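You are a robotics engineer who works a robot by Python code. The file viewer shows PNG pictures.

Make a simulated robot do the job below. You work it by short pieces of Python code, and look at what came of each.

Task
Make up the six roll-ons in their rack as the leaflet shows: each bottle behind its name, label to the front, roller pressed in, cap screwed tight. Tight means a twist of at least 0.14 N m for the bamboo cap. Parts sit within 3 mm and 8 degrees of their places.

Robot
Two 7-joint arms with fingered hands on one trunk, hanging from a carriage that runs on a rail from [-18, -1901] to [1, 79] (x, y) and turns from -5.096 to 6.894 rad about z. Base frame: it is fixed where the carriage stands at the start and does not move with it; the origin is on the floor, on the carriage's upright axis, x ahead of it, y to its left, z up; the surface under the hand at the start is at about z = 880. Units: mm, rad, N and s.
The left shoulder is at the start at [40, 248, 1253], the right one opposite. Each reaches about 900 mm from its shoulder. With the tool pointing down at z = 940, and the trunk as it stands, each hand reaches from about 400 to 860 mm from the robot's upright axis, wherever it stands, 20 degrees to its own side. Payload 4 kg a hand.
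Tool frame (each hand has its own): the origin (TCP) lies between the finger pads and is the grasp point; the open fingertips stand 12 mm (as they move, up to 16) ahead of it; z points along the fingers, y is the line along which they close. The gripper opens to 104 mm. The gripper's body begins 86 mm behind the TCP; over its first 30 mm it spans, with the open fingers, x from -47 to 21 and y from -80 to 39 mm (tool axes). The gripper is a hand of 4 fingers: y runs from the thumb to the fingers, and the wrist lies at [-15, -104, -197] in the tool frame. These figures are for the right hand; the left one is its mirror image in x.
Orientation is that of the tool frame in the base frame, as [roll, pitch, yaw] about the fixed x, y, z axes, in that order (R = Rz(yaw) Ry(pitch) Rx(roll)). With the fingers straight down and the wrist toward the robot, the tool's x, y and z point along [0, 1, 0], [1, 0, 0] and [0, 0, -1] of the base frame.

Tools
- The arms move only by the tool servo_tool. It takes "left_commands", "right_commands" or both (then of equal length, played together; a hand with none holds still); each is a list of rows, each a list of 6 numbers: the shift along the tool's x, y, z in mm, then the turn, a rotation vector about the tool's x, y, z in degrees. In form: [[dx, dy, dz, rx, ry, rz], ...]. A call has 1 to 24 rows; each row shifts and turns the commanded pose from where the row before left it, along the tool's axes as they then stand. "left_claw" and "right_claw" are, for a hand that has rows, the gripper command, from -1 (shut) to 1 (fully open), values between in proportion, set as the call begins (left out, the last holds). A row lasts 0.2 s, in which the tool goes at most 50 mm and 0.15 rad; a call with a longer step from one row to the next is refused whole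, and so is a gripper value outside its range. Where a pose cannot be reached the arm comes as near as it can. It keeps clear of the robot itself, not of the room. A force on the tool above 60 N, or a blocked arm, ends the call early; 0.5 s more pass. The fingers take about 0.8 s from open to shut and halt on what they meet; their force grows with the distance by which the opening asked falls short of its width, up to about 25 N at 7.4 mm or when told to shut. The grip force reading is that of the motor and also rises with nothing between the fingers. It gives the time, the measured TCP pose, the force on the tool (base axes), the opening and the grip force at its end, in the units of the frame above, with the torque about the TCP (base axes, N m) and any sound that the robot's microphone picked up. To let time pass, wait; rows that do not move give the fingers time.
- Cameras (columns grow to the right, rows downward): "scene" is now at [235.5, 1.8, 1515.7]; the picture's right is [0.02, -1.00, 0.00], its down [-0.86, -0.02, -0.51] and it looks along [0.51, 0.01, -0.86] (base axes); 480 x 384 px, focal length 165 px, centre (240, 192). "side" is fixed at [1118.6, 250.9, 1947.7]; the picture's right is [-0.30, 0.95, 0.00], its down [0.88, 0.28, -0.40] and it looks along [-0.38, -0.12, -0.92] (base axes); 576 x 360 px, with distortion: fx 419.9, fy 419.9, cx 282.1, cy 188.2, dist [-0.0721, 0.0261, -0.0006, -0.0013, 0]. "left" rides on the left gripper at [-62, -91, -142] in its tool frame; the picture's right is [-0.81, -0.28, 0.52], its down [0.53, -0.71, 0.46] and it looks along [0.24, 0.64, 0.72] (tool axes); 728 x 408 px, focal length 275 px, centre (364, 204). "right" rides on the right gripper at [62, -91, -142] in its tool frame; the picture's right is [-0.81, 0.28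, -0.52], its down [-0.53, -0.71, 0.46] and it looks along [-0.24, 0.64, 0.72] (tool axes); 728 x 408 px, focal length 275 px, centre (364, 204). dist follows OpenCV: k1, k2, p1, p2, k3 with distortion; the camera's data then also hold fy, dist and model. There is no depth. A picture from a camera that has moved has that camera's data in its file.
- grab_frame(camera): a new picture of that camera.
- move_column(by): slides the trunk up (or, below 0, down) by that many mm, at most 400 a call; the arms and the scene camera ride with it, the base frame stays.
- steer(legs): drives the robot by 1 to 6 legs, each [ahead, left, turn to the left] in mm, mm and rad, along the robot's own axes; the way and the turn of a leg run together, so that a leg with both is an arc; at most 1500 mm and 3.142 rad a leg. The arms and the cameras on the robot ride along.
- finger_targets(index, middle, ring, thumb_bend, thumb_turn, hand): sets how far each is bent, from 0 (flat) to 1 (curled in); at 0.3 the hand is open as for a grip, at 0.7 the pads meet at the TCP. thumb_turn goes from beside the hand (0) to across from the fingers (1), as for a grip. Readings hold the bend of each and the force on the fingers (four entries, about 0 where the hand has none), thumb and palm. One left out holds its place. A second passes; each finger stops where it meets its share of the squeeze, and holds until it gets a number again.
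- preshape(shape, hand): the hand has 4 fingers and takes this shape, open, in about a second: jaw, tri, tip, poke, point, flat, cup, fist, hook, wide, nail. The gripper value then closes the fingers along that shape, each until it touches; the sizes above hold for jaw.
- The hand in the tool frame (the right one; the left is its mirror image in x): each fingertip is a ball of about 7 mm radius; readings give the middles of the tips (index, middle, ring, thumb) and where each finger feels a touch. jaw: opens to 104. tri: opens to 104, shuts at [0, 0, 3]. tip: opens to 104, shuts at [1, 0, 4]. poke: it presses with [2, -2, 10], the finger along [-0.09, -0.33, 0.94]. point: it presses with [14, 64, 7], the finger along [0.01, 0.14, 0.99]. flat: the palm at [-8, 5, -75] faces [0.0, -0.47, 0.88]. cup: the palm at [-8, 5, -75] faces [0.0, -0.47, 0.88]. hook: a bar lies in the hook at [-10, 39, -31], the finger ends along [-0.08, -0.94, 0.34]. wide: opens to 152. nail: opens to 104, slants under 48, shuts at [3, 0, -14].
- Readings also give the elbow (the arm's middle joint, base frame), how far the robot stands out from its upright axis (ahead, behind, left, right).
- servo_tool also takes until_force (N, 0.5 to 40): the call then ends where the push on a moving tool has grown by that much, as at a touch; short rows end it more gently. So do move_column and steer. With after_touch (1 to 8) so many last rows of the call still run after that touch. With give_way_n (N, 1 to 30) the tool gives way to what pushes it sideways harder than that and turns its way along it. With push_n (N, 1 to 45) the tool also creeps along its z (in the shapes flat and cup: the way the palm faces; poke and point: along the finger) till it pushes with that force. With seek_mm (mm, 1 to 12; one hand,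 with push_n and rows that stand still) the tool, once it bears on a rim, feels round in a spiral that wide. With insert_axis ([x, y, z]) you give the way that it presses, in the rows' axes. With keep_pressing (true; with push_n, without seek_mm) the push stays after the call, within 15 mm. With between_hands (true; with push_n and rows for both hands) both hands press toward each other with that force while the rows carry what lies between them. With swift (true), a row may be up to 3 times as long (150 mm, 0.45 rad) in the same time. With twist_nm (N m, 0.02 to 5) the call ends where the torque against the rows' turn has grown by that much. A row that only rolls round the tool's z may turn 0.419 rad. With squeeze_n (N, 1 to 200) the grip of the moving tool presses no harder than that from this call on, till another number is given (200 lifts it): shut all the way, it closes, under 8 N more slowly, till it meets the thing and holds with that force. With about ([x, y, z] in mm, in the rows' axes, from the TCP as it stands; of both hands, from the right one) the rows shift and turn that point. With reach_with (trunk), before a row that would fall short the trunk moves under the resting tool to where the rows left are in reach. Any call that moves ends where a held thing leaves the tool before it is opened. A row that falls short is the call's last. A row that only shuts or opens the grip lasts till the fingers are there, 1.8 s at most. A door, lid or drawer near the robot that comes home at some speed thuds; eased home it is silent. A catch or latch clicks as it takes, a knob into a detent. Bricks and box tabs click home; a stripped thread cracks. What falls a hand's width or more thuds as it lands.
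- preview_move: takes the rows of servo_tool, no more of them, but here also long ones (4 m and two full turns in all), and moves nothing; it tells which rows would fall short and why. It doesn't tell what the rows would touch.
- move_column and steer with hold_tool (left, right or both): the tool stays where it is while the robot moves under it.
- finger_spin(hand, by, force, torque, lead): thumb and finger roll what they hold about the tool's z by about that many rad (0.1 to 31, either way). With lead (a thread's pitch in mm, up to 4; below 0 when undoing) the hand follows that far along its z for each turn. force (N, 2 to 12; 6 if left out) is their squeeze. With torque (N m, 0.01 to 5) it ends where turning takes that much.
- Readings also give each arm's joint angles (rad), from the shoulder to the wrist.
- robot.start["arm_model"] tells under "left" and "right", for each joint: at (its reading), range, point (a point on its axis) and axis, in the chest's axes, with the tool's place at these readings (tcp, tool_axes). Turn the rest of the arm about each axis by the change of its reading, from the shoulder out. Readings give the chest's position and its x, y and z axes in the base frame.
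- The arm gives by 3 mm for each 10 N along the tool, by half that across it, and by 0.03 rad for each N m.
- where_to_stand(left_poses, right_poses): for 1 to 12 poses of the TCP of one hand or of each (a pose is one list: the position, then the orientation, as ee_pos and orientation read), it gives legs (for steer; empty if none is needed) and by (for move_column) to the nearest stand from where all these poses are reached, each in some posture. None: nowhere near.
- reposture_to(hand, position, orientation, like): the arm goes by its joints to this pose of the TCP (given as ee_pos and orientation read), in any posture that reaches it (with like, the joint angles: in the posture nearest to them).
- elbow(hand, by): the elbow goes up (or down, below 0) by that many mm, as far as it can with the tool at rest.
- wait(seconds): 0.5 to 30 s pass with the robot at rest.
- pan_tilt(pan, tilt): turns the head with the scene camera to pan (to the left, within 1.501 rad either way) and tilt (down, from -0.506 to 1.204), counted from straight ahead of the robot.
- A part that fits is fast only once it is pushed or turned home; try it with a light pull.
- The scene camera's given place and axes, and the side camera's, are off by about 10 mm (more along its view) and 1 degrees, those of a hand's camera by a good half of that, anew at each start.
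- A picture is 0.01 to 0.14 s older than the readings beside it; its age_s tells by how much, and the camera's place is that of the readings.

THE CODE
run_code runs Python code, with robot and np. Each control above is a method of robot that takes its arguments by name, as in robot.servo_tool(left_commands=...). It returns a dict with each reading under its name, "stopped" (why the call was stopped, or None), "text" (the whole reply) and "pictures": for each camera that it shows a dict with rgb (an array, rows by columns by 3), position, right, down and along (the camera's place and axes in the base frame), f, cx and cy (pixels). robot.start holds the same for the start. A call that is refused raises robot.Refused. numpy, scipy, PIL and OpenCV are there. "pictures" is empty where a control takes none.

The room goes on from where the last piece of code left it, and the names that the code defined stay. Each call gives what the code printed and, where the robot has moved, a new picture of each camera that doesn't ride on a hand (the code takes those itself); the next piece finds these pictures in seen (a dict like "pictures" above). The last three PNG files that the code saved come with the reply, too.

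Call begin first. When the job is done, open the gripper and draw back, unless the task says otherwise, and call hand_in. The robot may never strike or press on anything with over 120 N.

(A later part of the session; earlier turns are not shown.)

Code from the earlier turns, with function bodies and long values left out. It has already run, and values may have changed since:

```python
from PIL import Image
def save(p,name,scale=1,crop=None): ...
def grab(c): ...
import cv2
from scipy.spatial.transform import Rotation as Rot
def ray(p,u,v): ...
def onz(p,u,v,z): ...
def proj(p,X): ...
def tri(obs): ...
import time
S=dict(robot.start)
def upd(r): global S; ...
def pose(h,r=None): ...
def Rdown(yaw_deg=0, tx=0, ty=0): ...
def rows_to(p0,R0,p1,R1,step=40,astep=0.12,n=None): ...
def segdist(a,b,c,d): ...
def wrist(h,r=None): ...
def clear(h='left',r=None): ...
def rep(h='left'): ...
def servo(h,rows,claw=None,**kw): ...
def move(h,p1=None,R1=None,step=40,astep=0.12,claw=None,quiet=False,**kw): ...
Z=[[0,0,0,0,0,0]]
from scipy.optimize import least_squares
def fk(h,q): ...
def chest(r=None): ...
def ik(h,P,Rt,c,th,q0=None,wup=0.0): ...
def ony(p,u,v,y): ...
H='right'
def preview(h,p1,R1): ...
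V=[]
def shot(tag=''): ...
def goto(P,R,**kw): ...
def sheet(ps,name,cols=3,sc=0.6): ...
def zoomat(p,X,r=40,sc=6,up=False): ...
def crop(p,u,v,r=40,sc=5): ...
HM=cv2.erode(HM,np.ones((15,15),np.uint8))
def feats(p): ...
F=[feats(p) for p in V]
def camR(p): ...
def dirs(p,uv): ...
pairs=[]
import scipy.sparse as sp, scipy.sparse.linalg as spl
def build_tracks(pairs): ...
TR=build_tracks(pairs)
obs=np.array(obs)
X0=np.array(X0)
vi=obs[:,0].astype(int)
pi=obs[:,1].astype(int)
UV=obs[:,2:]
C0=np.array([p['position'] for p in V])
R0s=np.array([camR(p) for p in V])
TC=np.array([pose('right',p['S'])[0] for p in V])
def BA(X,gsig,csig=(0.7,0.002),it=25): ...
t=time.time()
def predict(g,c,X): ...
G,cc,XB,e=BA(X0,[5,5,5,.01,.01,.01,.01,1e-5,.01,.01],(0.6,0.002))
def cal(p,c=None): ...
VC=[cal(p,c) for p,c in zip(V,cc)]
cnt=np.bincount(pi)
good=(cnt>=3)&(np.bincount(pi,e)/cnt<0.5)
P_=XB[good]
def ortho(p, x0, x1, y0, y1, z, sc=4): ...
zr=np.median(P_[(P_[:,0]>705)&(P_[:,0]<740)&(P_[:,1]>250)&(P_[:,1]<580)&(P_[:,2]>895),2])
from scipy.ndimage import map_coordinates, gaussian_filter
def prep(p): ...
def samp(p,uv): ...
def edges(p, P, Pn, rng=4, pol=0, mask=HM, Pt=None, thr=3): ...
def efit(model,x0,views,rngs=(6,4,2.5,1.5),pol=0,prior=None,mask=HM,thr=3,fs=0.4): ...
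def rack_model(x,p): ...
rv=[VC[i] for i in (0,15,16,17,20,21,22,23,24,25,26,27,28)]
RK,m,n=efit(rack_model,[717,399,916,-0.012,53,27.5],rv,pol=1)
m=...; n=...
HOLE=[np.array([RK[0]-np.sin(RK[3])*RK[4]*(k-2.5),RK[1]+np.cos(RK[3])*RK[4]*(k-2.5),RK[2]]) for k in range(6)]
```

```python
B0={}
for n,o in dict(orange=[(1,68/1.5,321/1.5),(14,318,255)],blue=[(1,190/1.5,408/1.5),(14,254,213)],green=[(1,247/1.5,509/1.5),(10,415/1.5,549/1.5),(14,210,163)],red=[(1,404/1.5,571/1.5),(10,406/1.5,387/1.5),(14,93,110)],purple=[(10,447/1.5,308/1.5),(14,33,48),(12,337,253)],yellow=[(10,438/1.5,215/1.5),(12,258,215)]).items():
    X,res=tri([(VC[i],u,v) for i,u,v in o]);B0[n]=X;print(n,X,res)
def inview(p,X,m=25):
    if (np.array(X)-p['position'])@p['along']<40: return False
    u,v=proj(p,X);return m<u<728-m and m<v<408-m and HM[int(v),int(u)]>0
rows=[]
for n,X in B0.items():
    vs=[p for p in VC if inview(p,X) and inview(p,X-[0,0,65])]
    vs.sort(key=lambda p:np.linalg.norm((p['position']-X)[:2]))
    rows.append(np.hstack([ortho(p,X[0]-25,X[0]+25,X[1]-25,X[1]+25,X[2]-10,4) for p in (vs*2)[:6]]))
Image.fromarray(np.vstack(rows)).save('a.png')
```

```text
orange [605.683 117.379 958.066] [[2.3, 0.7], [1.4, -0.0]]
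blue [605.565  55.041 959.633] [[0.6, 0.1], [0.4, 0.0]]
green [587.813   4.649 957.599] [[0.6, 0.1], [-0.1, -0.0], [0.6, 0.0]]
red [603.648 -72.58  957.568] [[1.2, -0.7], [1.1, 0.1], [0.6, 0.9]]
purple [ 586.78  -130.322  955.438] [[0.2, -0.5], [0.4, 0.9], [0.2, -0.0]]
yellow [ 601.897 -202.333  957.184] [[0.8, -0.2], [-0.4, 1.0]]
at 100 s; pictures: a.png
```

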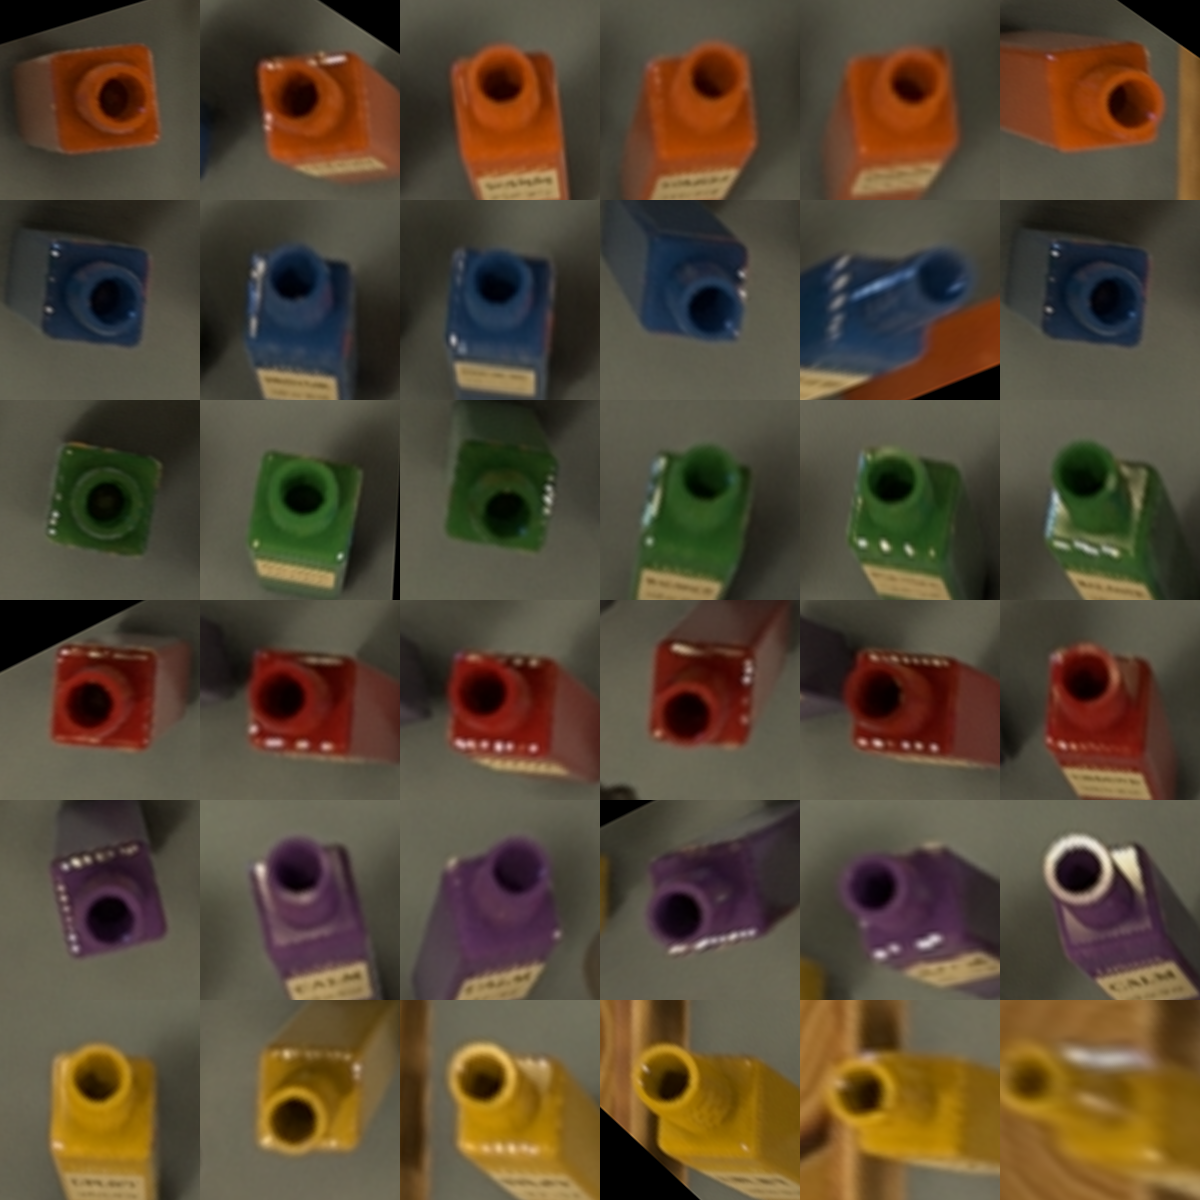

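```python
def box_sil(Rm,t,w,hb,r,cam,nl=9):
    # body: z from 0 to hb in own frame
    c=Rm.T@(cam-t);h=np.array([w/2-r,w/2-r,hb/2-r]);c=c-[0,0,hb/2]
    P=[];N=[];T=[];vis=[]
    for ax in range(3):
        a,b=[k for k in range(3) if k!=ax]
        for sa in(-1,1):
            for sb in(-1,1):
                m=np.zeros(3);m[a]=sa*h[a];m[b]=sb*h[b];e=np.eye(3)[ax]
                v=(sa*c[a]>h[a])!=(sb*c[b]>h[b])
                n=np.cross(e,c-m);n/=np.linalg.norm(n)+1e-9
                if n@m<0:n=-n
                k=nl*2 if ax==2 else nl
                q=m+np.linspace(-.85,.85,k)[:,None]*h[ax]*e+n*r
                P.append(q);N.append(q+n);T.append(q+e);vis+= [v]*k
    f=lambda L:(np.vstack(L)+[0,0,hb/2])@Rm.T+t
    return f(P),f(N),f(T),np.array(vis)
def circ(Rm,t,z,r,n=24):
    a=np.arange(n)*2*np.pi/n;d=np.c_[np.cos(a),np.sin(a),0*a];tt=np.c_[-np.sin(a),np.cos(a),0*a]
    q=d*r+[0,0,z];f=lambda L:L@Rm.T+t
    return f(q),f(q+d),f(q+tt),d@Rm.T
def inside(p,P,Q,marg=1.0):
    hull=cv2.convexHull(proj(p,Q).astype(np.float32));uv=proj(p,P)
    return np.array([cv2.pointPolygonTest(hull,(float(u),float(v)),True)>-marg for u,v in uv])
def bottle_edges(Rm,t,dim,p,needvis=True):
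    w,hb,ht,rn,ri=dim
    P,N,T,v=box_sil(Rm,t,w,hb,1.5,p['position'])
    P2,N2,T2,d=circ(Rm,t,ht,rn);P3,N3,T3,d3=circ(Rm,t,ht,ri)
    if needvis:
        v&=~inside(p,P,np.vstack([P2,circ(Rm,t,hb,rn)[0]]),1.5)
        corners=np.array([[a*w/2,b*w/2,z] for a in(-1,1) for b in(-1,1) for z in(0,hb)])@Rm.T+t
        v2=~inside(p,P2,corners,1.0)
        v3=((p['position']-P3)*d3).sum(1)>-20
    else: v2=v3=np.ones(24,bool)
    return np.vstack([P,P2,P3]),np.vstack([N,N2,N3]),np.vstack([T,T2,T3]),np.r_[v,v2,v3]
def efit(model,x0,views,rngs=(6,4,2.5,1.5),pol=0,prior=None,mask=HM,thr=3,fs=0.4):
    x=np.array(x0,float);x0=x.copy()
    import inspect;nv=len(inspect.signature(model).parameters)>2
    for rng in rngs:
        E=[]
        for p in views:
            P,Pn,Pt,vis=model(x,p);t,n,ok=edges(p,P,Pn,rng,pol,mask,Pt,thr);E.append((p,t,n,ok&vis))
        def f(x):
            r=[((proj(p,(model(x,p,False) if nv else model(x,p))[0])-t)*n).sum(1)[ok] for p,t,n,ok in E]
            if prior is not None: r.append((x-x0)/np.array(prior)*0.3)
            return np.concatenate(r)
        s=least_squares(f,x,loss='cauchy',f_scale=max(fs,rng/5),max_nfev=15,x_scale='jac');x=s.x
    return x,np.median(np.abs(s.fun)),[int(e[3].sum()) for e in E]
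def Rz(d): return Rot.from_euler('z',d,degrees=True).as_matrix()
def bm(x,p,nv=True): return bottle_edges(Rz(x[3]),x[:3],x[4:],p,nv)
def overlay(p,model,x,X,r=45,sc=5):
    u,v=proj(p,X);im=crop(p,u,v,r,sc).copy();P,_,_,vis=model(x,p)
    for a,b in (proj(p,P[vis])-[u-r,v-r])*sc: cv2.circle(im,(int(round(a)),int(round(b))),1,(0,255,255),-1)
    return im
BT={};ims=[]
t=time.time()
for n,yw in dict(orange=4,blue=-5,green=-10,red=-4,purple=13,yellow=0).items():
    X=B0[n];vs=[p for p in VC if inview(p,X,10) and inview(p,X-[0,0,65],10)]
    x,m,k=efit(bm,[X[0],X[1],888,yw,25.5,59,69,8,5],vs,rngs=(4,3,2,1.5),prior=[9,9,9,20,3,5,5,2,2]);BT[n]=x;print(n,x,round(m,2),len(vs))
    ims+= [overlay(p,bm,x,x[:3]+[0,0,45],40,4) for p in vs[:2]]
print(time.time()-t)
sheet(ims,'a.png',4,1.0)
```

```text
orange [605.291 119.143 885.353   6.065  25.269  60.327  72.273   6.811   4.965] 0.32 7
blue [604.549  55.248 884.234  -6.767  24.939  61.494  73.96    6.115   5.342] 0.26 5
green [588.092   5.408 883.992  -8.674  24.652  61.65   74.961   5.75    5.333] 0.39 9
red [603.715 -72.961 885.196  -4.065  24.513  60.438  74.824   5.854   5.838] 0.38 10
purple [ 587.177 -128.889  885.15    17.975   24.727   61.885   74.643    5.727    5.79 ] 0.37 9
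yellow [ 602.131 -201.726  884.607   -3.025   24.958   61.361   73.671    5.544    5.48 ] 0.33 7
30.260225296020508
at 100 s; pictures: a.png
```

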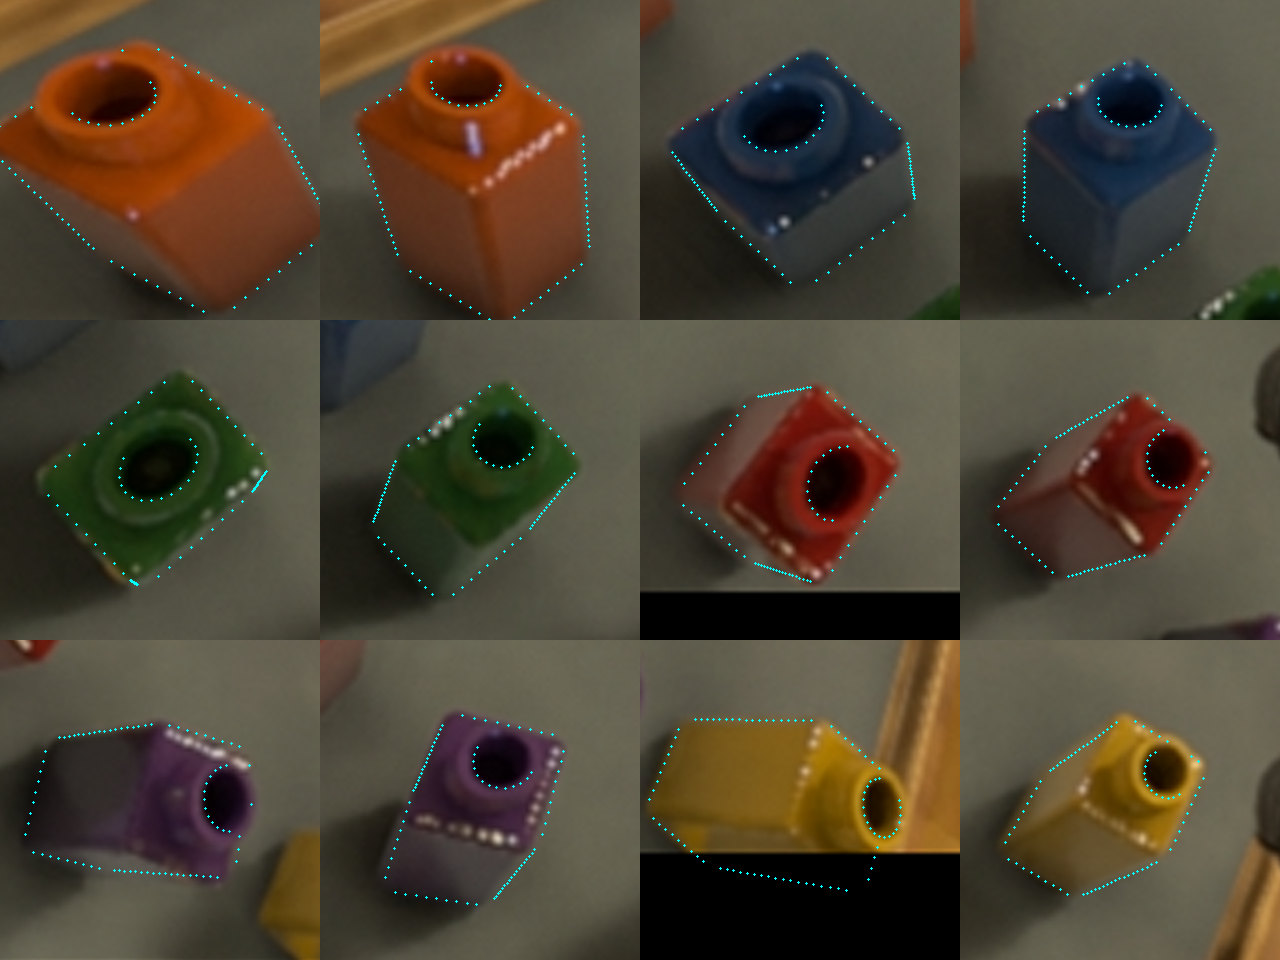

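```python
for n,x in BT.items():
    X=B0[n];vs=[p for p in VC if inview(p,X,15) and inview(p,X-[0,0,65],15)]
    x,m,k=efit(bm,[x[0],x[1],884.5,x[3],25.3,61.3,74,7.8,5.3],vs,rngs=(2,1.5,1.5),prior=[9,9,.3,20,1,.3,.1,.02,.02]);BT[n]=x;print(n,x,round(m,2),len(vs))
move(H,[700,150,1060],Rdown(10))
r=upd(robot.steer(legs=[[0,0,-0.42]],hold_tool='right')); rep(H); print(S['robot x, y, heading'])
r=upd(robot.preshape(shape='tri',hand='right'))
r=servo(H,Z*2,-0.1); rep(H); print(S['right_fingertips'])
x=BT['purple']
goto([x[0],x[1],1000],Rdown(x[3])); print(S['right_joint angles'])
def settle(t=0.5): return upd(robot.wait(seconds=t))
settle();rep(H)
p=cal(shot('p'));save(p,'a.png',1.5)
```

```text
orange [605.295 119.122 885.104   5.993  25.256  60.652  73.393   7.803   5.296] 0.33 7
blue [604.585  55.264 884.227  -6.659  24.952  61.262  73.951   7.798   5.305] 0.27 5
green [588.157   5.375 884.339  -8.449  24.805  61.365  73.985   7.794   5.293] 0.41 9
red [603.629 -72.867 884.584  -4.066  24.449  61.171  74.031   7.799   5.46 ] 0.37 10
purple [ 587.124 -128.942  884.439   18.352   24.752   59.716   73.874    7.784    5.292] 0.36 9
yellow [ 602.469 -201.085  885.754   -4.606   25.214   60.426   73.626    7.798    5.611] 0.32 6
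t=101.0 right p=[ 698.7  150.4 1061.7] yaw=10.2 z=[ 0.001 -0.002 -1.   ] F=[0.0, 0.4, 0.0] T=[-0.02, 0.03, 0.0] w=38.1 g=0.1 elb=[488.6, -204.6, 1354.4] clr=232 stop=None
t=104.8 right p=[ 698.4  150.7 1060.7] yaw=10.1 z=[ 0.002 -0.001 -1.   ] F=[-0.3, -0.2, 0.7] T=[0.03, 0.0, -0.01] w=38.1 g=0.2 elb=[495.4, -218.2, 1301.0] clr=231 stop=None
[1.1, 72.6, 0.762]
t=107.5 right p=[ 698.3  150.7 1060.6] yaw=10.1 z=[ 0.002 -0.001 -1.   ] F=[-0.3, -0.3, -0.3] T=[0.04, -0.01, 0.03] w=45.7 g=0.1 elb=[495.4, -218.2, 1301.0] clr=230 stop=None
[[9.3, 29.4, 4.2], [-7.8, 30.5, 4.2], [-24.6, -6.8, -54.7], [-0.1, -31.9, 2.7]]
t=109.6 right p=[ 586.2 -129.4 1001.4] yaw=18.6 z=[ 0.001  0.001 -1.   ] F=[0.0, -0.7, 0.4] T=[0.01, -0.02, 0.0] w=45.9 g=0.0 elb=[280.9, -391.8, 1382.2] clr=438 stop=None
[1.162, 2.196, -1.752, 2.309, -2.405, 0.564, -2.091]
t=110.1 right p=[ 586.4 -129.6 1001.3] yaw=18.5 z=[ 0.  0. -1.] F=[0.3, 0.2, 1.0] T=[-0.02, 0.02, 0.0] w=45.9 g=0.1 elb=[282.9, -391.2, 1383.8] clr=437 stop=None
at 110 s; pictures: scene, side, a.png
```

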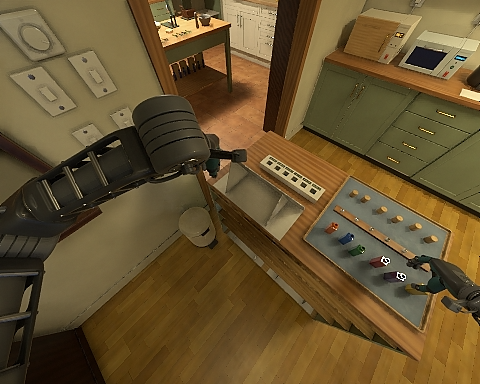

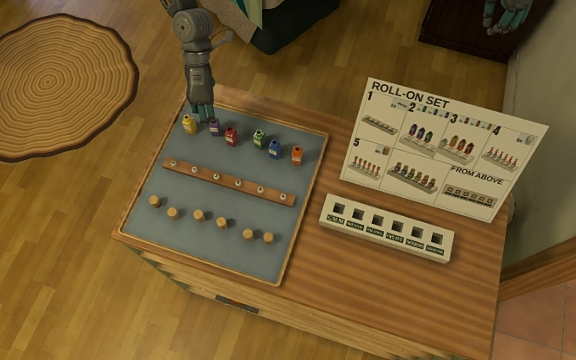

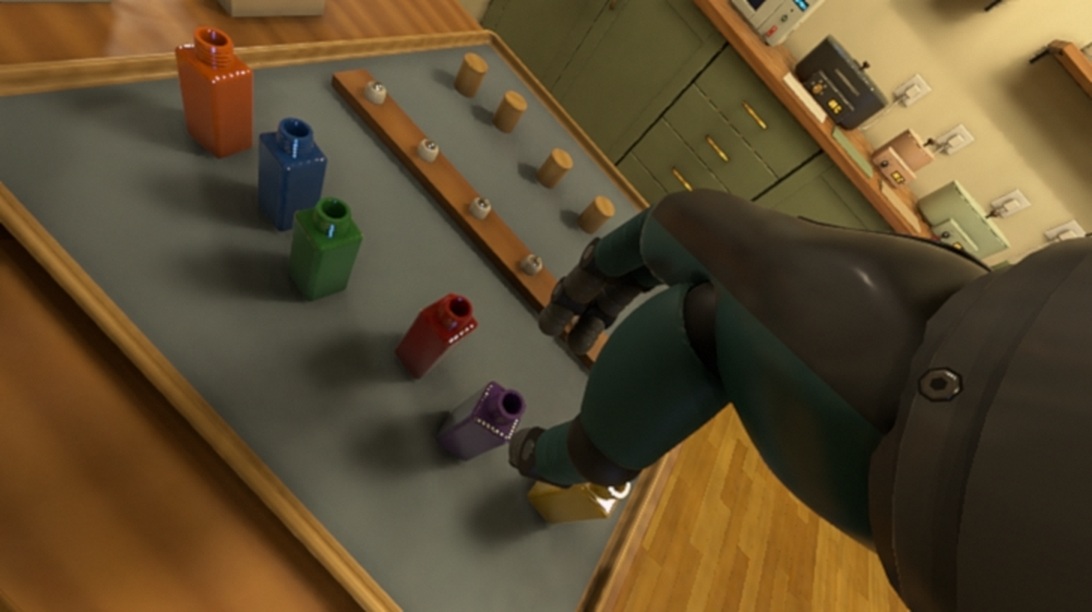

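```python
DIM=[25.2,61.3,74,7.8,5.3]
def fitbottle(p,x0,prior=(3,3,.5,8),mask=HM,rngs=(4,2.5,1.5)):
    md=lambda x,p,nv=True: bottle_edges(Rz(x[3]),x[:3],DIM,p,nv)
    x,m,k=efit(md,x0[:4],p if isinstance(p,list) else [p],rngs=rngs,prior=prior,mask=mask);return x,m,k,md
x,m,k,md=fitbottle(p,BT['purple']);print(x,m,k)
i1=overlay(p,md,x,x[:3]+[0,0,40],50,5)
x=BT['purple']
move(H,[x[0],x[1],965],Rdown(16.5),step=20)
move(H,[x[0],x[1],935],Rdown(16.5),step=10,until_force=4);settle();rep(H)
p=cal(shot('p'))
x,m,k,md=fitbottle(p,BT['purple']);print(x,m,k)
sheet([i1,overlay(p,md,x,x[:3]+[0,0,40],50,5)],'a.png',2,1.0);save(p,'b.png',1.5)
```

```text
[ 587.638 -128.337  881.825   11.899] 0.13646017369447475 [55]
t=110.9 right p=[ 586.7 -128.4  964.6] yaw=16.7 z=[ 0.002  0.    -1.   ] F=[0.7, -0.4, 0.2] T=[-0.04, -0.04, 0.03] w=45.9 g=0.0 elb=[299.2, -389.9, 1361.2] clr=430 stop=None
t=112.5 right p=[ 587.9 -129.   933.3] yaw=16.2 z=[-0.001  0.001 -1.   ] F=[-0.2, -1.0, -0.1] T=[-0.03, 0.01, 0.01] w=45.9 g=0.0 elb=[314.0, -385.3, 1347.9] clr=429 stop=None
t=113.0 right p=[ 587.9 -129.   933.4] yaw=16.2 z=[-0.001  0.001 -1.   ] F=[-0.1, 0.1, 0.5] T=[-0.01, -0.04, 0.0] w=45.9 g=0.1 elb=[314.0, -385.3, 1347.9] clr=429 stop=None
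[ 587.362 -129.115  884.357   11.716] 0.10361885053128642 [24]
at 113 s; pictures: scene, side, a.png, b.png
```

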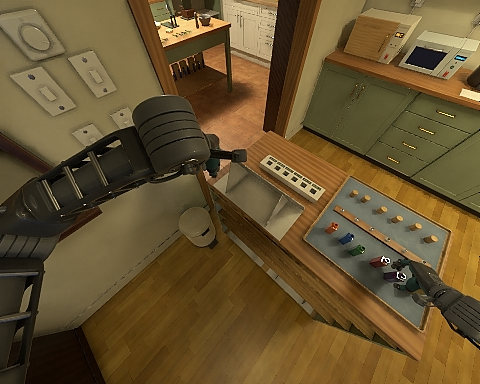

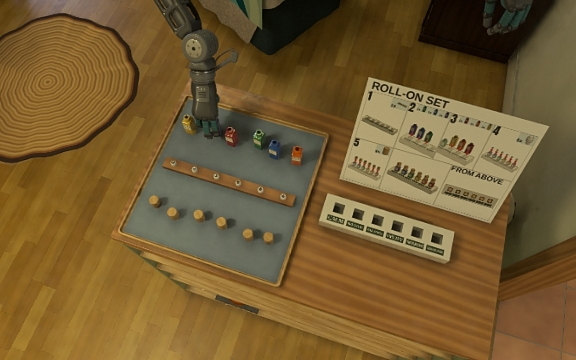

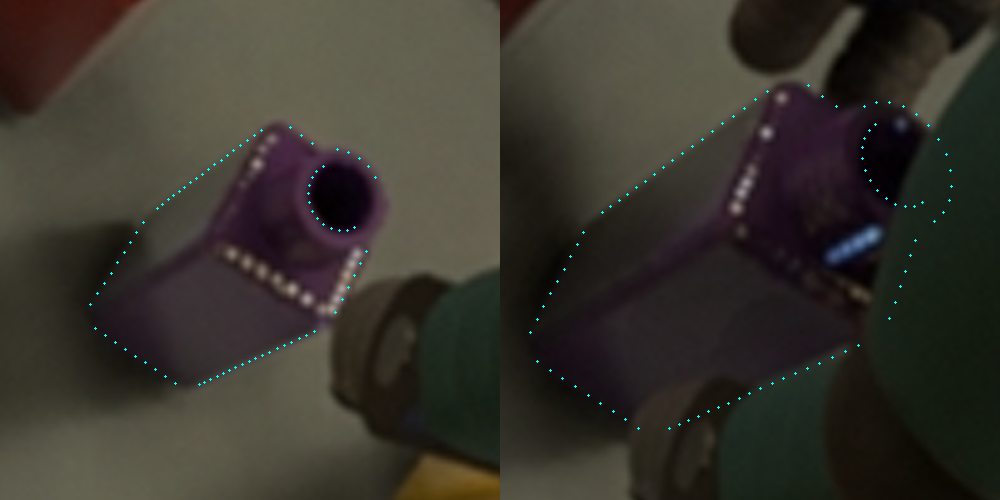

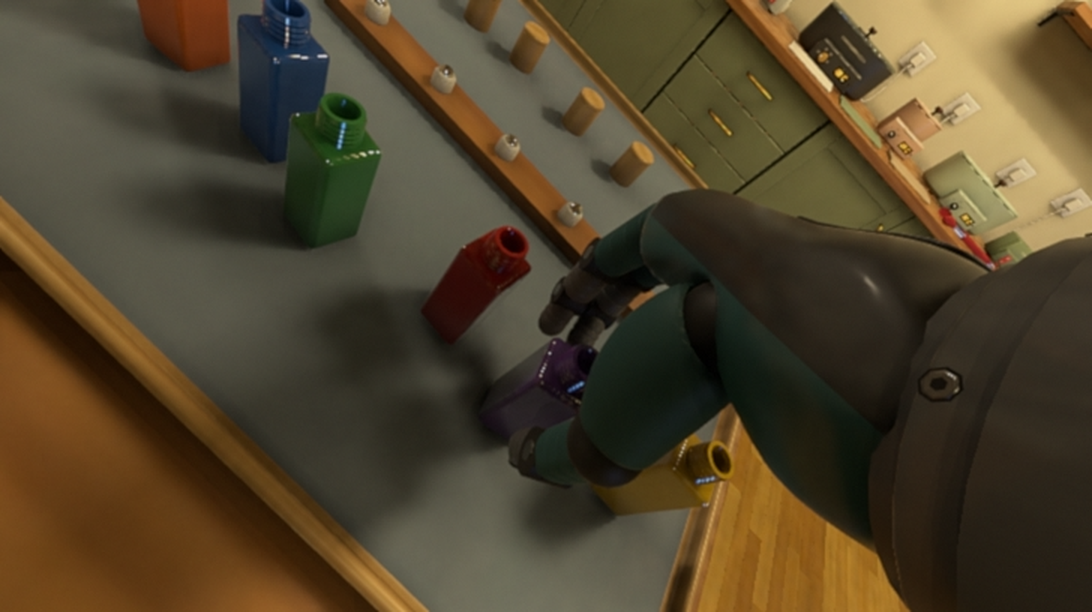

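```python
def fing():
    print('   tips',S['right_fingertips'],'ff',S['right_finger forces'],{k:v for k,v in S.items() if ('touch' in k or 'sound' in k or 'hear' in k)})
move(H,[587.4,-129,934.5],Rdown(11.8))
r=servo(H,Z*3,-1,squeeze_n=6);rep(H);fing()
r=servo(H,Z*3,-1,squeeze_n=14);rep(H);fing();print(r['text'])
p=cal(shot('grasp'))
x,m,k,md=fitbottle(p,[587.4,-129,884.4,11.8]);print(x,m,k)
i1=overlay(p,md,x,x[:3]+[0,0,40],50,5)
p0,R0=pose(H);inh=(R0.T@(x[:3]-p0),R0.T@Rz(x[3]));print(inh)
move(H,p0+[0,0,20],step=10);move(H,p0+[0,0,100],step=30);settle();rep(H);fing()
p=cal(shot('lift'));p0,R0=pose(H)
md2=lambda x,p,nv=True: bottle_edges(R0@inh[1],p0+R0@inh[0],DIM,p,nv)
sheet([i1,overlay(p,md2,x,p0,50,5)],'a.png',2,1.0);save(p,'b.png',1.5)
```

```text
t=113.7 right p=[ 586.9 -128.8  935. ] yaw=11.9 z=[-0.    -0.001 -1.   ] F=[0.5, 1.3, -0.7] T=[0.01, 0.0, -0.02] w=45.9 g=0.0 elb=[315.7, -386.7, 1341.3] clr=421 stop=None
t=115.8 right p=[ 586.9 -128.8  934.7] yaw=12.0 z=[-0.    -0.001 -1.   ] F=[-0.1, 0.0, 0.8] T=[0.01, 0.0, -0.02] w=21.5 g=6.2 elb=[315.7, -386.7, 1341.3] clr=421 stop=None
   tips [[8.4, 16.1, 3.4], [-8.7, 17.0, 4.5], [-24.6, -6.2, -62.3], [-0.6, -19.2, 3.4]] ff [3.5, 2.5, 0.1, 0.0, 6.2, 0.0] {'right_touch': [[7.9, 10.3, 3.7], [-8.4, 11.1, 4.0], None, [0.1, -15.6, 3.2]]}
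t=116.5 right p=[ 586.9 -128.7  934.6] yaw=12.0 z=[-0.    -0.001 -1.   ] F=[-1.2, -0.2, 0.3] T=[0.0, 0.05, 0.01] w=19.8 g=14.2 elb=[315.7, -386.7, 1341.3] clr=421 stop=None
   tips [[9.2, 16.1, 4.4], [-7.4, 16.7, 4.7], [-25.1, -4.6, -64.1], [-0.5, -19.5, 2.9]] ff [7.1, 6.3, 0.0, 0.0, 13.4, 0.0] {'right_touch': [[8.4, 11.8, 3.9], [-8.0, 11.9, 3.7], None, [0.6, -13.3, 2.8]]}
time_s: 116.5
left_ee_pos: [337.9, 470.8, 1251.3]
left_orientation: [3.141, 0.001, 2.324]
left_ft_force: [-0.2, -0.6, -0.3]
left_mean force: [0.03, -0.04, 0.03]
left_wrist_torque: [-0.04, 0.0, 0.02]
left_gripper_width: 5.7
left_grasp_force: 0.1
left_shape: jaw
left_bend: [0.68, 0.67, 0.68, 0.68, 1.0]
left_finger forces: [0.0, 0.0, 0.0, 0.0, 0.1, 0.0]
left_fingertips: [[-6.3, 10.4, 4.0], [11.0, 10.7, 3.9], [28.5, 9.3, 0.9], [-0.5, -10.3, 3.0]]
left_joint angles: [1.484, 0.538, -1.131, 1.951, -2.147, 1.791, -1.936]
left_elbow: [-24.8, 584.0, 1312.0]
right_ee_pos: [586.9, -128.7, 934.6]
right_orientation: [-3.141, 0.001, 1.78]
right_ft_force: [-1.2, -0.2, 0.3]
right_mean force: [0.2, 0.19, -0.18]
right_wrist_torque: [0.0, 0.05, 0.01]
right_gripper_width: 19.8
right_grasp_force: 14.2
right_shape: tri
right_bend: [0.63, 0.63, 1.0, 0.61, 1.0]
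right_finger forces: [7.1, 6.3, 0.0, 0.0, 13.4, 0.0]
right_fingertips: [[9.2, 16.1, 4.4], [-7.4, 16.7, 4.7], [-25.1, -4.6, -64.1], [-0.5, -19.5, 2.9]]
right_touch: [[8.4, 11.8, 3.9], [-8.0, 11.9, 3.7], -, [0.6, -13.3, 2.8]]
right_joint angles: [1.312, 2.058, -2.03, 2.224, -2.737, 0.639, -1.759]
right_elbow: [315.7, -386.7, 1341.3]
right joints allow a turn about the tool's z of: [5.411, -0.524]
trunk travel left (down, up): [-447.0, 316.0]
robot x, y, heading: [1.1, 72.6, 0.762]
stands out: [569.0, 164.0, 465.0, 615.0]
chest position: [0.3, 72.6, 1323.8]
chest axes: [[0.7285, 0.6851, 0.0], [-0.6851, 0.7285, 0.0], [0.0, 0.0, 1.0]]
head pan, tilt: [0.0, 1.031]
[ 586.595 -128.963  884.306   11.12 ] 0.1259318960857589 [26]
(array([-0.143, -0.323, 50.294]), array([[-0.015,  1.   , -0.001],
       [ 1.   ,  0.015, -0.001],
       [-0.001, -0.001, -1.   ]]))
t=117.3 right p=[ 588.9 -128.9  956.4] yaw=12.0 z=[-0.    -0.001 -1.   ] F=[0.1, -0.8, 0.2] T=[0.01, -0.02, 0.0] w=19.9 g=13.7 elb=[302.6, -388.4, 1347.6] clr=422 stop=None
t=118.5 right p=[ 585.8 -127.9 1035.6] yaw=12.0 z=[-0.    -0.001 -1.   ] F=[0.2, 0.1, 0.0] T=[0.03, 0.01, 0.01] w=19.9 g=14.3 elb=[266.5, -394.9, 1382.9] clr=430 stop=None
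t=119.0 right p=[ 585.8 -128.  1035.1] yaw=12.0 z=[-0.    -0.001 -1.   ] F=[-0.1, -0.6, -0.2] T=[0.03, 0.01, 0.03] w=19.9 g=14.4 elb=[266.5, -394.9, 1382.9] clr=430 stop=None
   tips [[9.2, 16.1, 4.4], [-7.4, 16.7, 4.7], [-25.2, -3.4, -65.3], [-0.5, -19.5, 2.9]] ff [6.9, 6.3, 0.1, 0.0, 13.3, 0.0] {'right_touch': [[9.1, 11.6, 3.7], [-7.3, 12.4, 4.0], None, [-0.2, -13.7, 2.9]]}
at 119 s; pictures: scene, side, a.png, b.png
```

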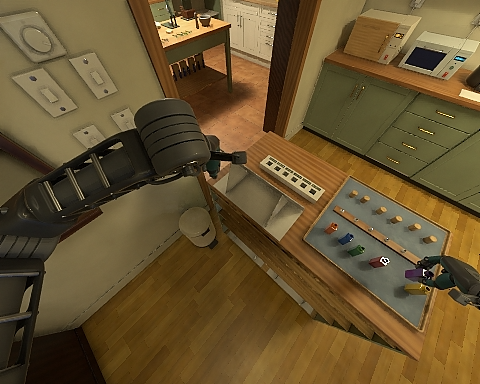

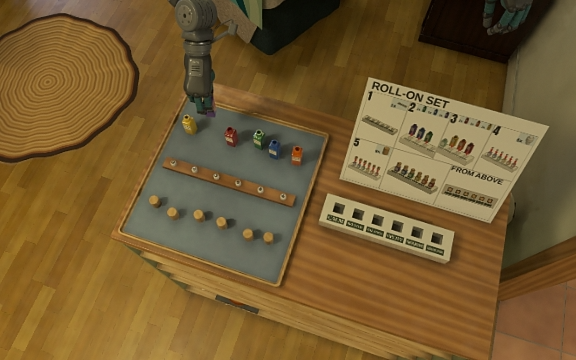

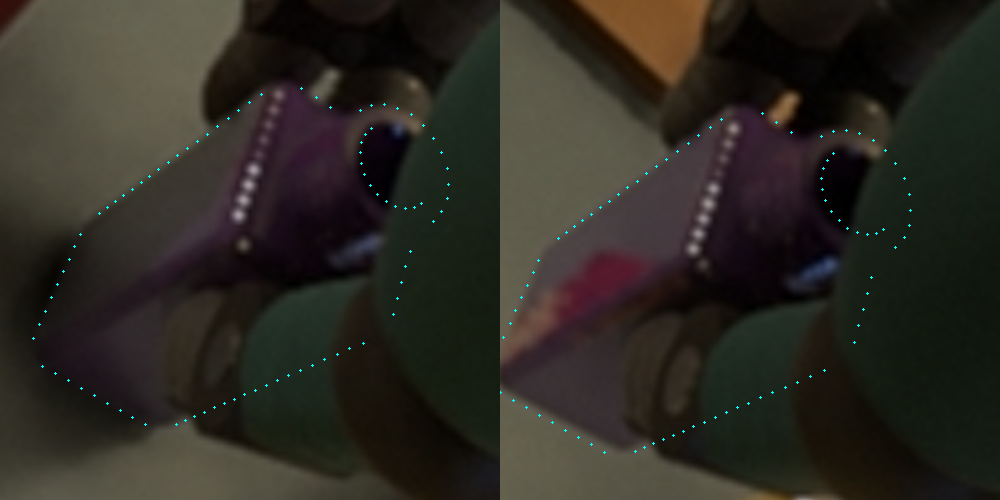

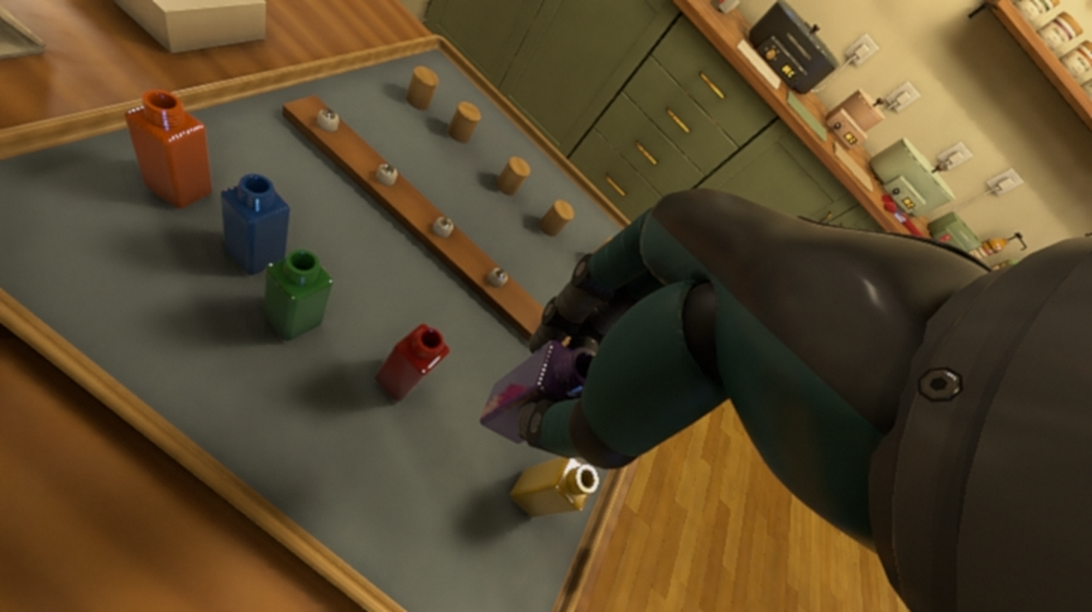

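```python
RY=np.degrees(RK[3]);EX=Rz(RY)[:,0];EY=Rz(RY)[:,1]
def rect(c,wx,wy,nx,ny,sign):
    P=[];N=[];T=[]
    for n,tt,a,b,k in((EX,EY,wx,wy,ny),(-EX,EY,wx,wy,ny),(EY,EX,wy,wx,nx),(-EY,EX,wy,wx,nx)):
        q=c+n*a/2+tt*np.linspace(-1,1,k)[:,None]*(b/2-2.5);P.append(q);N.append(q+n*sign);T.append(q+tt)
    return np.vstack(P),np.vstack(N),np.vstack(T)
def rack2(x,p,holes=()):
    L=[rect(HOLE[k]+EX*x[0],x[1],x[2],3,10,1) for k in range(6)]+[rect(RK[:3]+EX*x[3],x[4],x[5],14,60,-1)]+[rect(HOLE[k],RK[5],RK[5],7,7,1) for k in holes]
    P,N,T=[np.vstack([l[i] for l in L]) for i in range(3)];return P,N,T,np.ones(len(P),bool)
R2,m,n=efit(lambda x,p:rack2(x,p),[32,15,45.3,7.5,80,340],rv,rngs=(2,1.5,1.5),pol=1);print(R2,m)
def shiftcam(p,c):
    tc=pose('right',p['S'])[0];dR=Rot.from_rotvec(c[3:]).as_matrix();q=dict(p)
    q.update(position=tc+dR@(p['position']-tc)+c[:3],right=dR@p['right'],down=dR@p['down'],along=dR@p['along']);return q
def hull_mask(p,Q,mask,d=4):
    m=mask.copy();h=cv2.convexHull(proj(p,Q).astype(np.float32)).astype(np.int32)
    cv2.fillPoly(m,[h],0);cv2.polylines(m,[h],True,0,2*d);return m
def boxpts(Rm,t,w,z0,z1): return np.array([[a*w/2,b*w/2,z] for a in(-1,1) for b in(-1,1) for z in(z0,z1)])@Rm.T+t
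FILLED=set()
def loc(p,mask=HM,verbose=True):
    prep(p);P,N,T,_=rack2(R2,p,[k for k in range(6) if k not in FILLED])
    for k in FILLED: mask=hull_mask(p,boxpts(Rz(RY),HOLE[k],26,0,STACKH),mask,2)
    c=np.zeros(6)
    for rng in (4,2.5,1.5):
        t,n,ok=edges(shiftcam(p,c),P,N,rng,1,mask,T,4)
        f=lambda c:np.r_[((proj(shiftcam(p,c),P[ok])-t[ok])*n[ok]).sum(1),0.35*c/np.array([.7,.7,.6,.0015,.0015,.003])]
        s=least_squares(f,c,loss='cauchy',f_scale=max(.4,rng/5),x_scale=[1,1,1,.005,.005,.005]);c=s.x
    if verbose: print('   loc',np.round(c*[1,1,1,1e3,1e3,1e3],2),'med',round(np.median(np.abs(s.fun)),2),ok.sum())
    q=shiftcam(p,c);p0,R0=pose('right',p['S']);q['tp']=p0+c[:3];q['tR']=Rot.from_rotvec(c[3:]).as_matrix()@R0
    return q
STACKH=50
HM2=HM.copy();cv2.fillPoly(HM2,[(np.array([(512,400),(590,385),(590,470),(512,455)])/1.5).astype(np.int32)],0);cv2.fillPoly(HM2,[(np.array([(522,352),(540,300),(600,260),(600,350),(552,340)])/1.5).astype(np.int32)],0)
def fit_inhand(p,inh,prior=(1,1,.2,1.5,1.5,1.5)):
    p0,R0=pose('right',p['S'])
    def mk(x):
        dR=Rot.from_rotvec(np.radians(x[3:])).as_matrix();return dR@inh[0]+x[:3],dR@inh[1]
    def md(x,p,nv=True):
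        t,Rm=mk(x);return bottle_edges(R0@Rm,p0+R0@t,DIM,p,nv)
    x,m,k=efit(md,np.zeros(6),[p],rngs=(3,2,1.5),prior=prior,mask=HM2)
    print('   inhand',x,round(m,2),k);return mk(x),overlay(p,md,x,p0+R0@[0,0,30],55,5)
goto([690,120,1035],Rdown(5));goto([HOLE[0][0],HOLE[0][1],1010],Rdown(RY));move(H,[HOLE[0][0],HOLE[0][1],974],Rdown(RY),step=15);settle();rep(H)
p=cal(shot('h1'));inh2,im=fit_inhand(p,inh);q=loc(p,hull_mask(p,boxpts(pose(H)[1]@inh2[1],pose(H)[0]+pose(H)[1]@inh2[0],26,0,70),HM2))
print('bottom-hole',q['tp']+q['tR']@inh2[0]-HOLE[0],Rot.from_matrix(Rz(-RY)@q['tR']@inh2[1]).as_rotvec(degrees=True))
save(im,'a.png',1.5);save(p,'b.png',1.5)
```

```text
[ 32.19   15.205  45.344   8.001  79.882 339.934] 0.10144590737497472
t=120.8 right p=[ 690.   119.4 1031.4] yaw=5.1 z=[-0.005 -0.004 -1.   ] F=[0.0, -0.6, -0.1] T=[0.03, -0.02, -0.02] w=19.8 g=13.5 elb=[488.0, -233.9, 1298.2] clr=226 stop=None
t=122.0 right p=[ 717.   269.3 1012.1] yaw=-1.1 z=[ 0.004 -0.004 -1.   ] F=[0.5, 0.8, -1.0] T=[0.05, 0.02, 0.02] w=19.6 g=14.1 elb=[521.0, -79.3, 1266.6] clr=169 stop=None
t=122.9 right p=[717.5 265.1 974.1] yaw=-0.6 z=[-0.001  0.005 -1.   ] F=[-0.5, -0.3, -1.6] T=[-0.01, 0.01, 0.03] w=19.6 g=14.4 elb=[514.8, -78.3, 1249.2] clr=158 stop=None
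t=123.4 right p=[717.5 265.  974.3] yaw=-0.6 z=[ 0.002  0.005 -1.   ] F=[0.4, 0.3, -1.0] T=[0.01, 0.0, -0.01] w=19.6 g=14.0 elb=[514.8, -78.3, 1249.2] clr=158 stop=None
   inhand [-0.034 -0.181  0.009  0.815 -0.312 -1.338] 0.08 [25]
   loc [-0.55  0.01  0.42 -0.65  0.51 -1.66] med 0.13 344
bottom-hole [-1.257 -2.772  8.34 ] [-0.012  0.716  0.505]
at 123 s; pictures: scene, side, a.png, b.png
```

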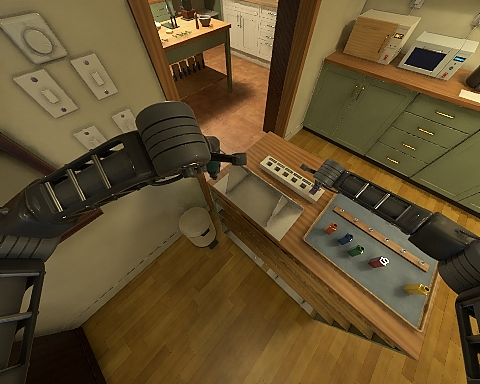

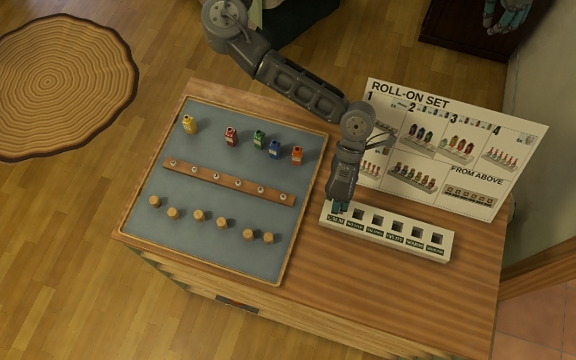

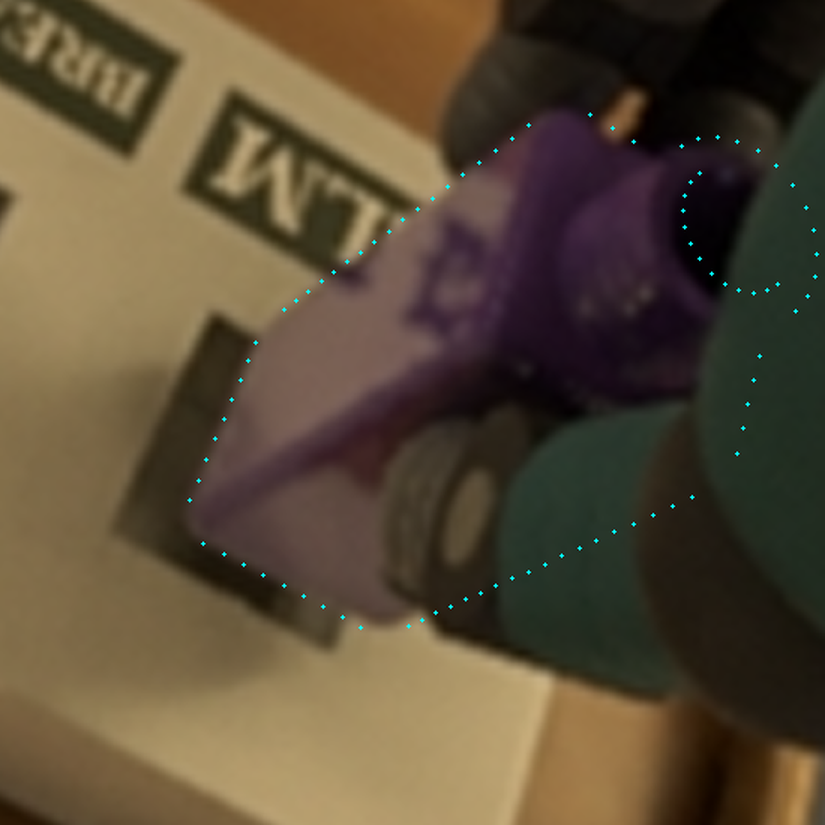

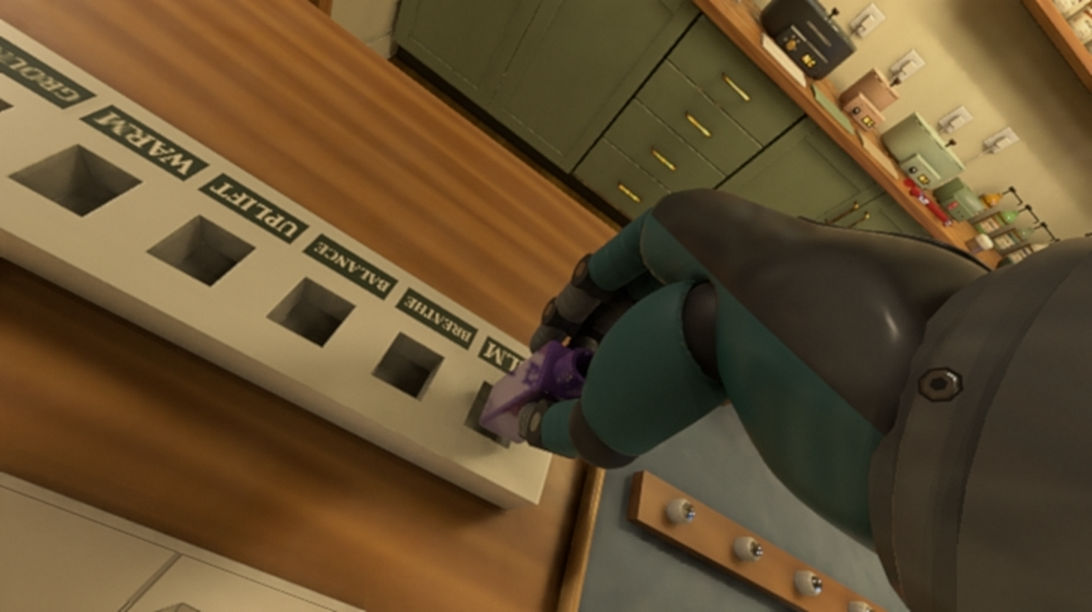

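```python
def rel(dp,drot=(0,0,0),n=None,step=15,**kw):
    p0,R0=pose(H);R1=Rot.from_rotvec(np.radians(drot)).as_matrix()@R0
    return servo(H,rows_to(p0,R0,p0+np.array(dp,float),R1,step,0.1,n),**kw)
def look_bottle(k,inh):
    p=cal(shot('h'));p0,R0=pose(H)
    q=loc(p,hull_mask(p,boxpts(R0@inh[1],p0+R0@inh[0],26,0,70),HM2),False)
    e=q['tp']+q['tR']@inh[0]-HOLE[k];a=Rot.from_matrix(q['tR']@inh[1]@Rz(-RY)).as_rotvec(degrees=True)
    print('   err',np.round(e,2),np.round(a,2),'read',p0,'true',np.round(q['tp'],1));return e,a,q
def align_bottle(k,inh,h=3,tol=0.3,it=6):
    for i in range(it):
        e,a,q=look_bottle(k,inh)
        if np.abs(e[:2]).max()<tol and abs(e[2]-h)<1.5 and np.abs(a).max()<0.6: return True
        dR=Rot.from_rotvec(np.radians(-a)).as_matrix();arm=q['tR']@inh[0]
        rel(-(e-[0,0,h])-(dR@arm-arm),-a);settle()
    return False
print(align_bottle(0,inh2))
save(crop(V[-1],345,265,70,6),'a.png')
```

```text
err [-1.23 -2.77  8.3 ] [0.01 0.72 0.51] read [717.5 265.  974.3] true [717.  265.  974.7]
   err [2.09 1.97 2.73] [-0.1   0.19  0.11] read [718.5 269.8 969. ] true [719.8 269.8 969.1]
   err [-0.68 -1.1   1.  ] [ 0.32 -0.15  0.01] read [717.5 267.3 968.2] true [716.8 266.4 967.4]
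   err [-0.64 -1.54  4.31] [-0.11  0.22 -0.01] read [717.2 267.6 970.6] true [717.1 266.3 970.7]
   err [-0.35  0.43  4.61] [-0.08  0.16 -0.04] read [718.  269.5 970.3] true [717.4 268.3 971. ]
   err [1.89 1.35 2.08] [ 0.3  -0.2   0.23] read [718.7 268.3 968.7] true [719.3 268.9 968.5]
False
at 130 s; pictures: scene, side, a.png
```

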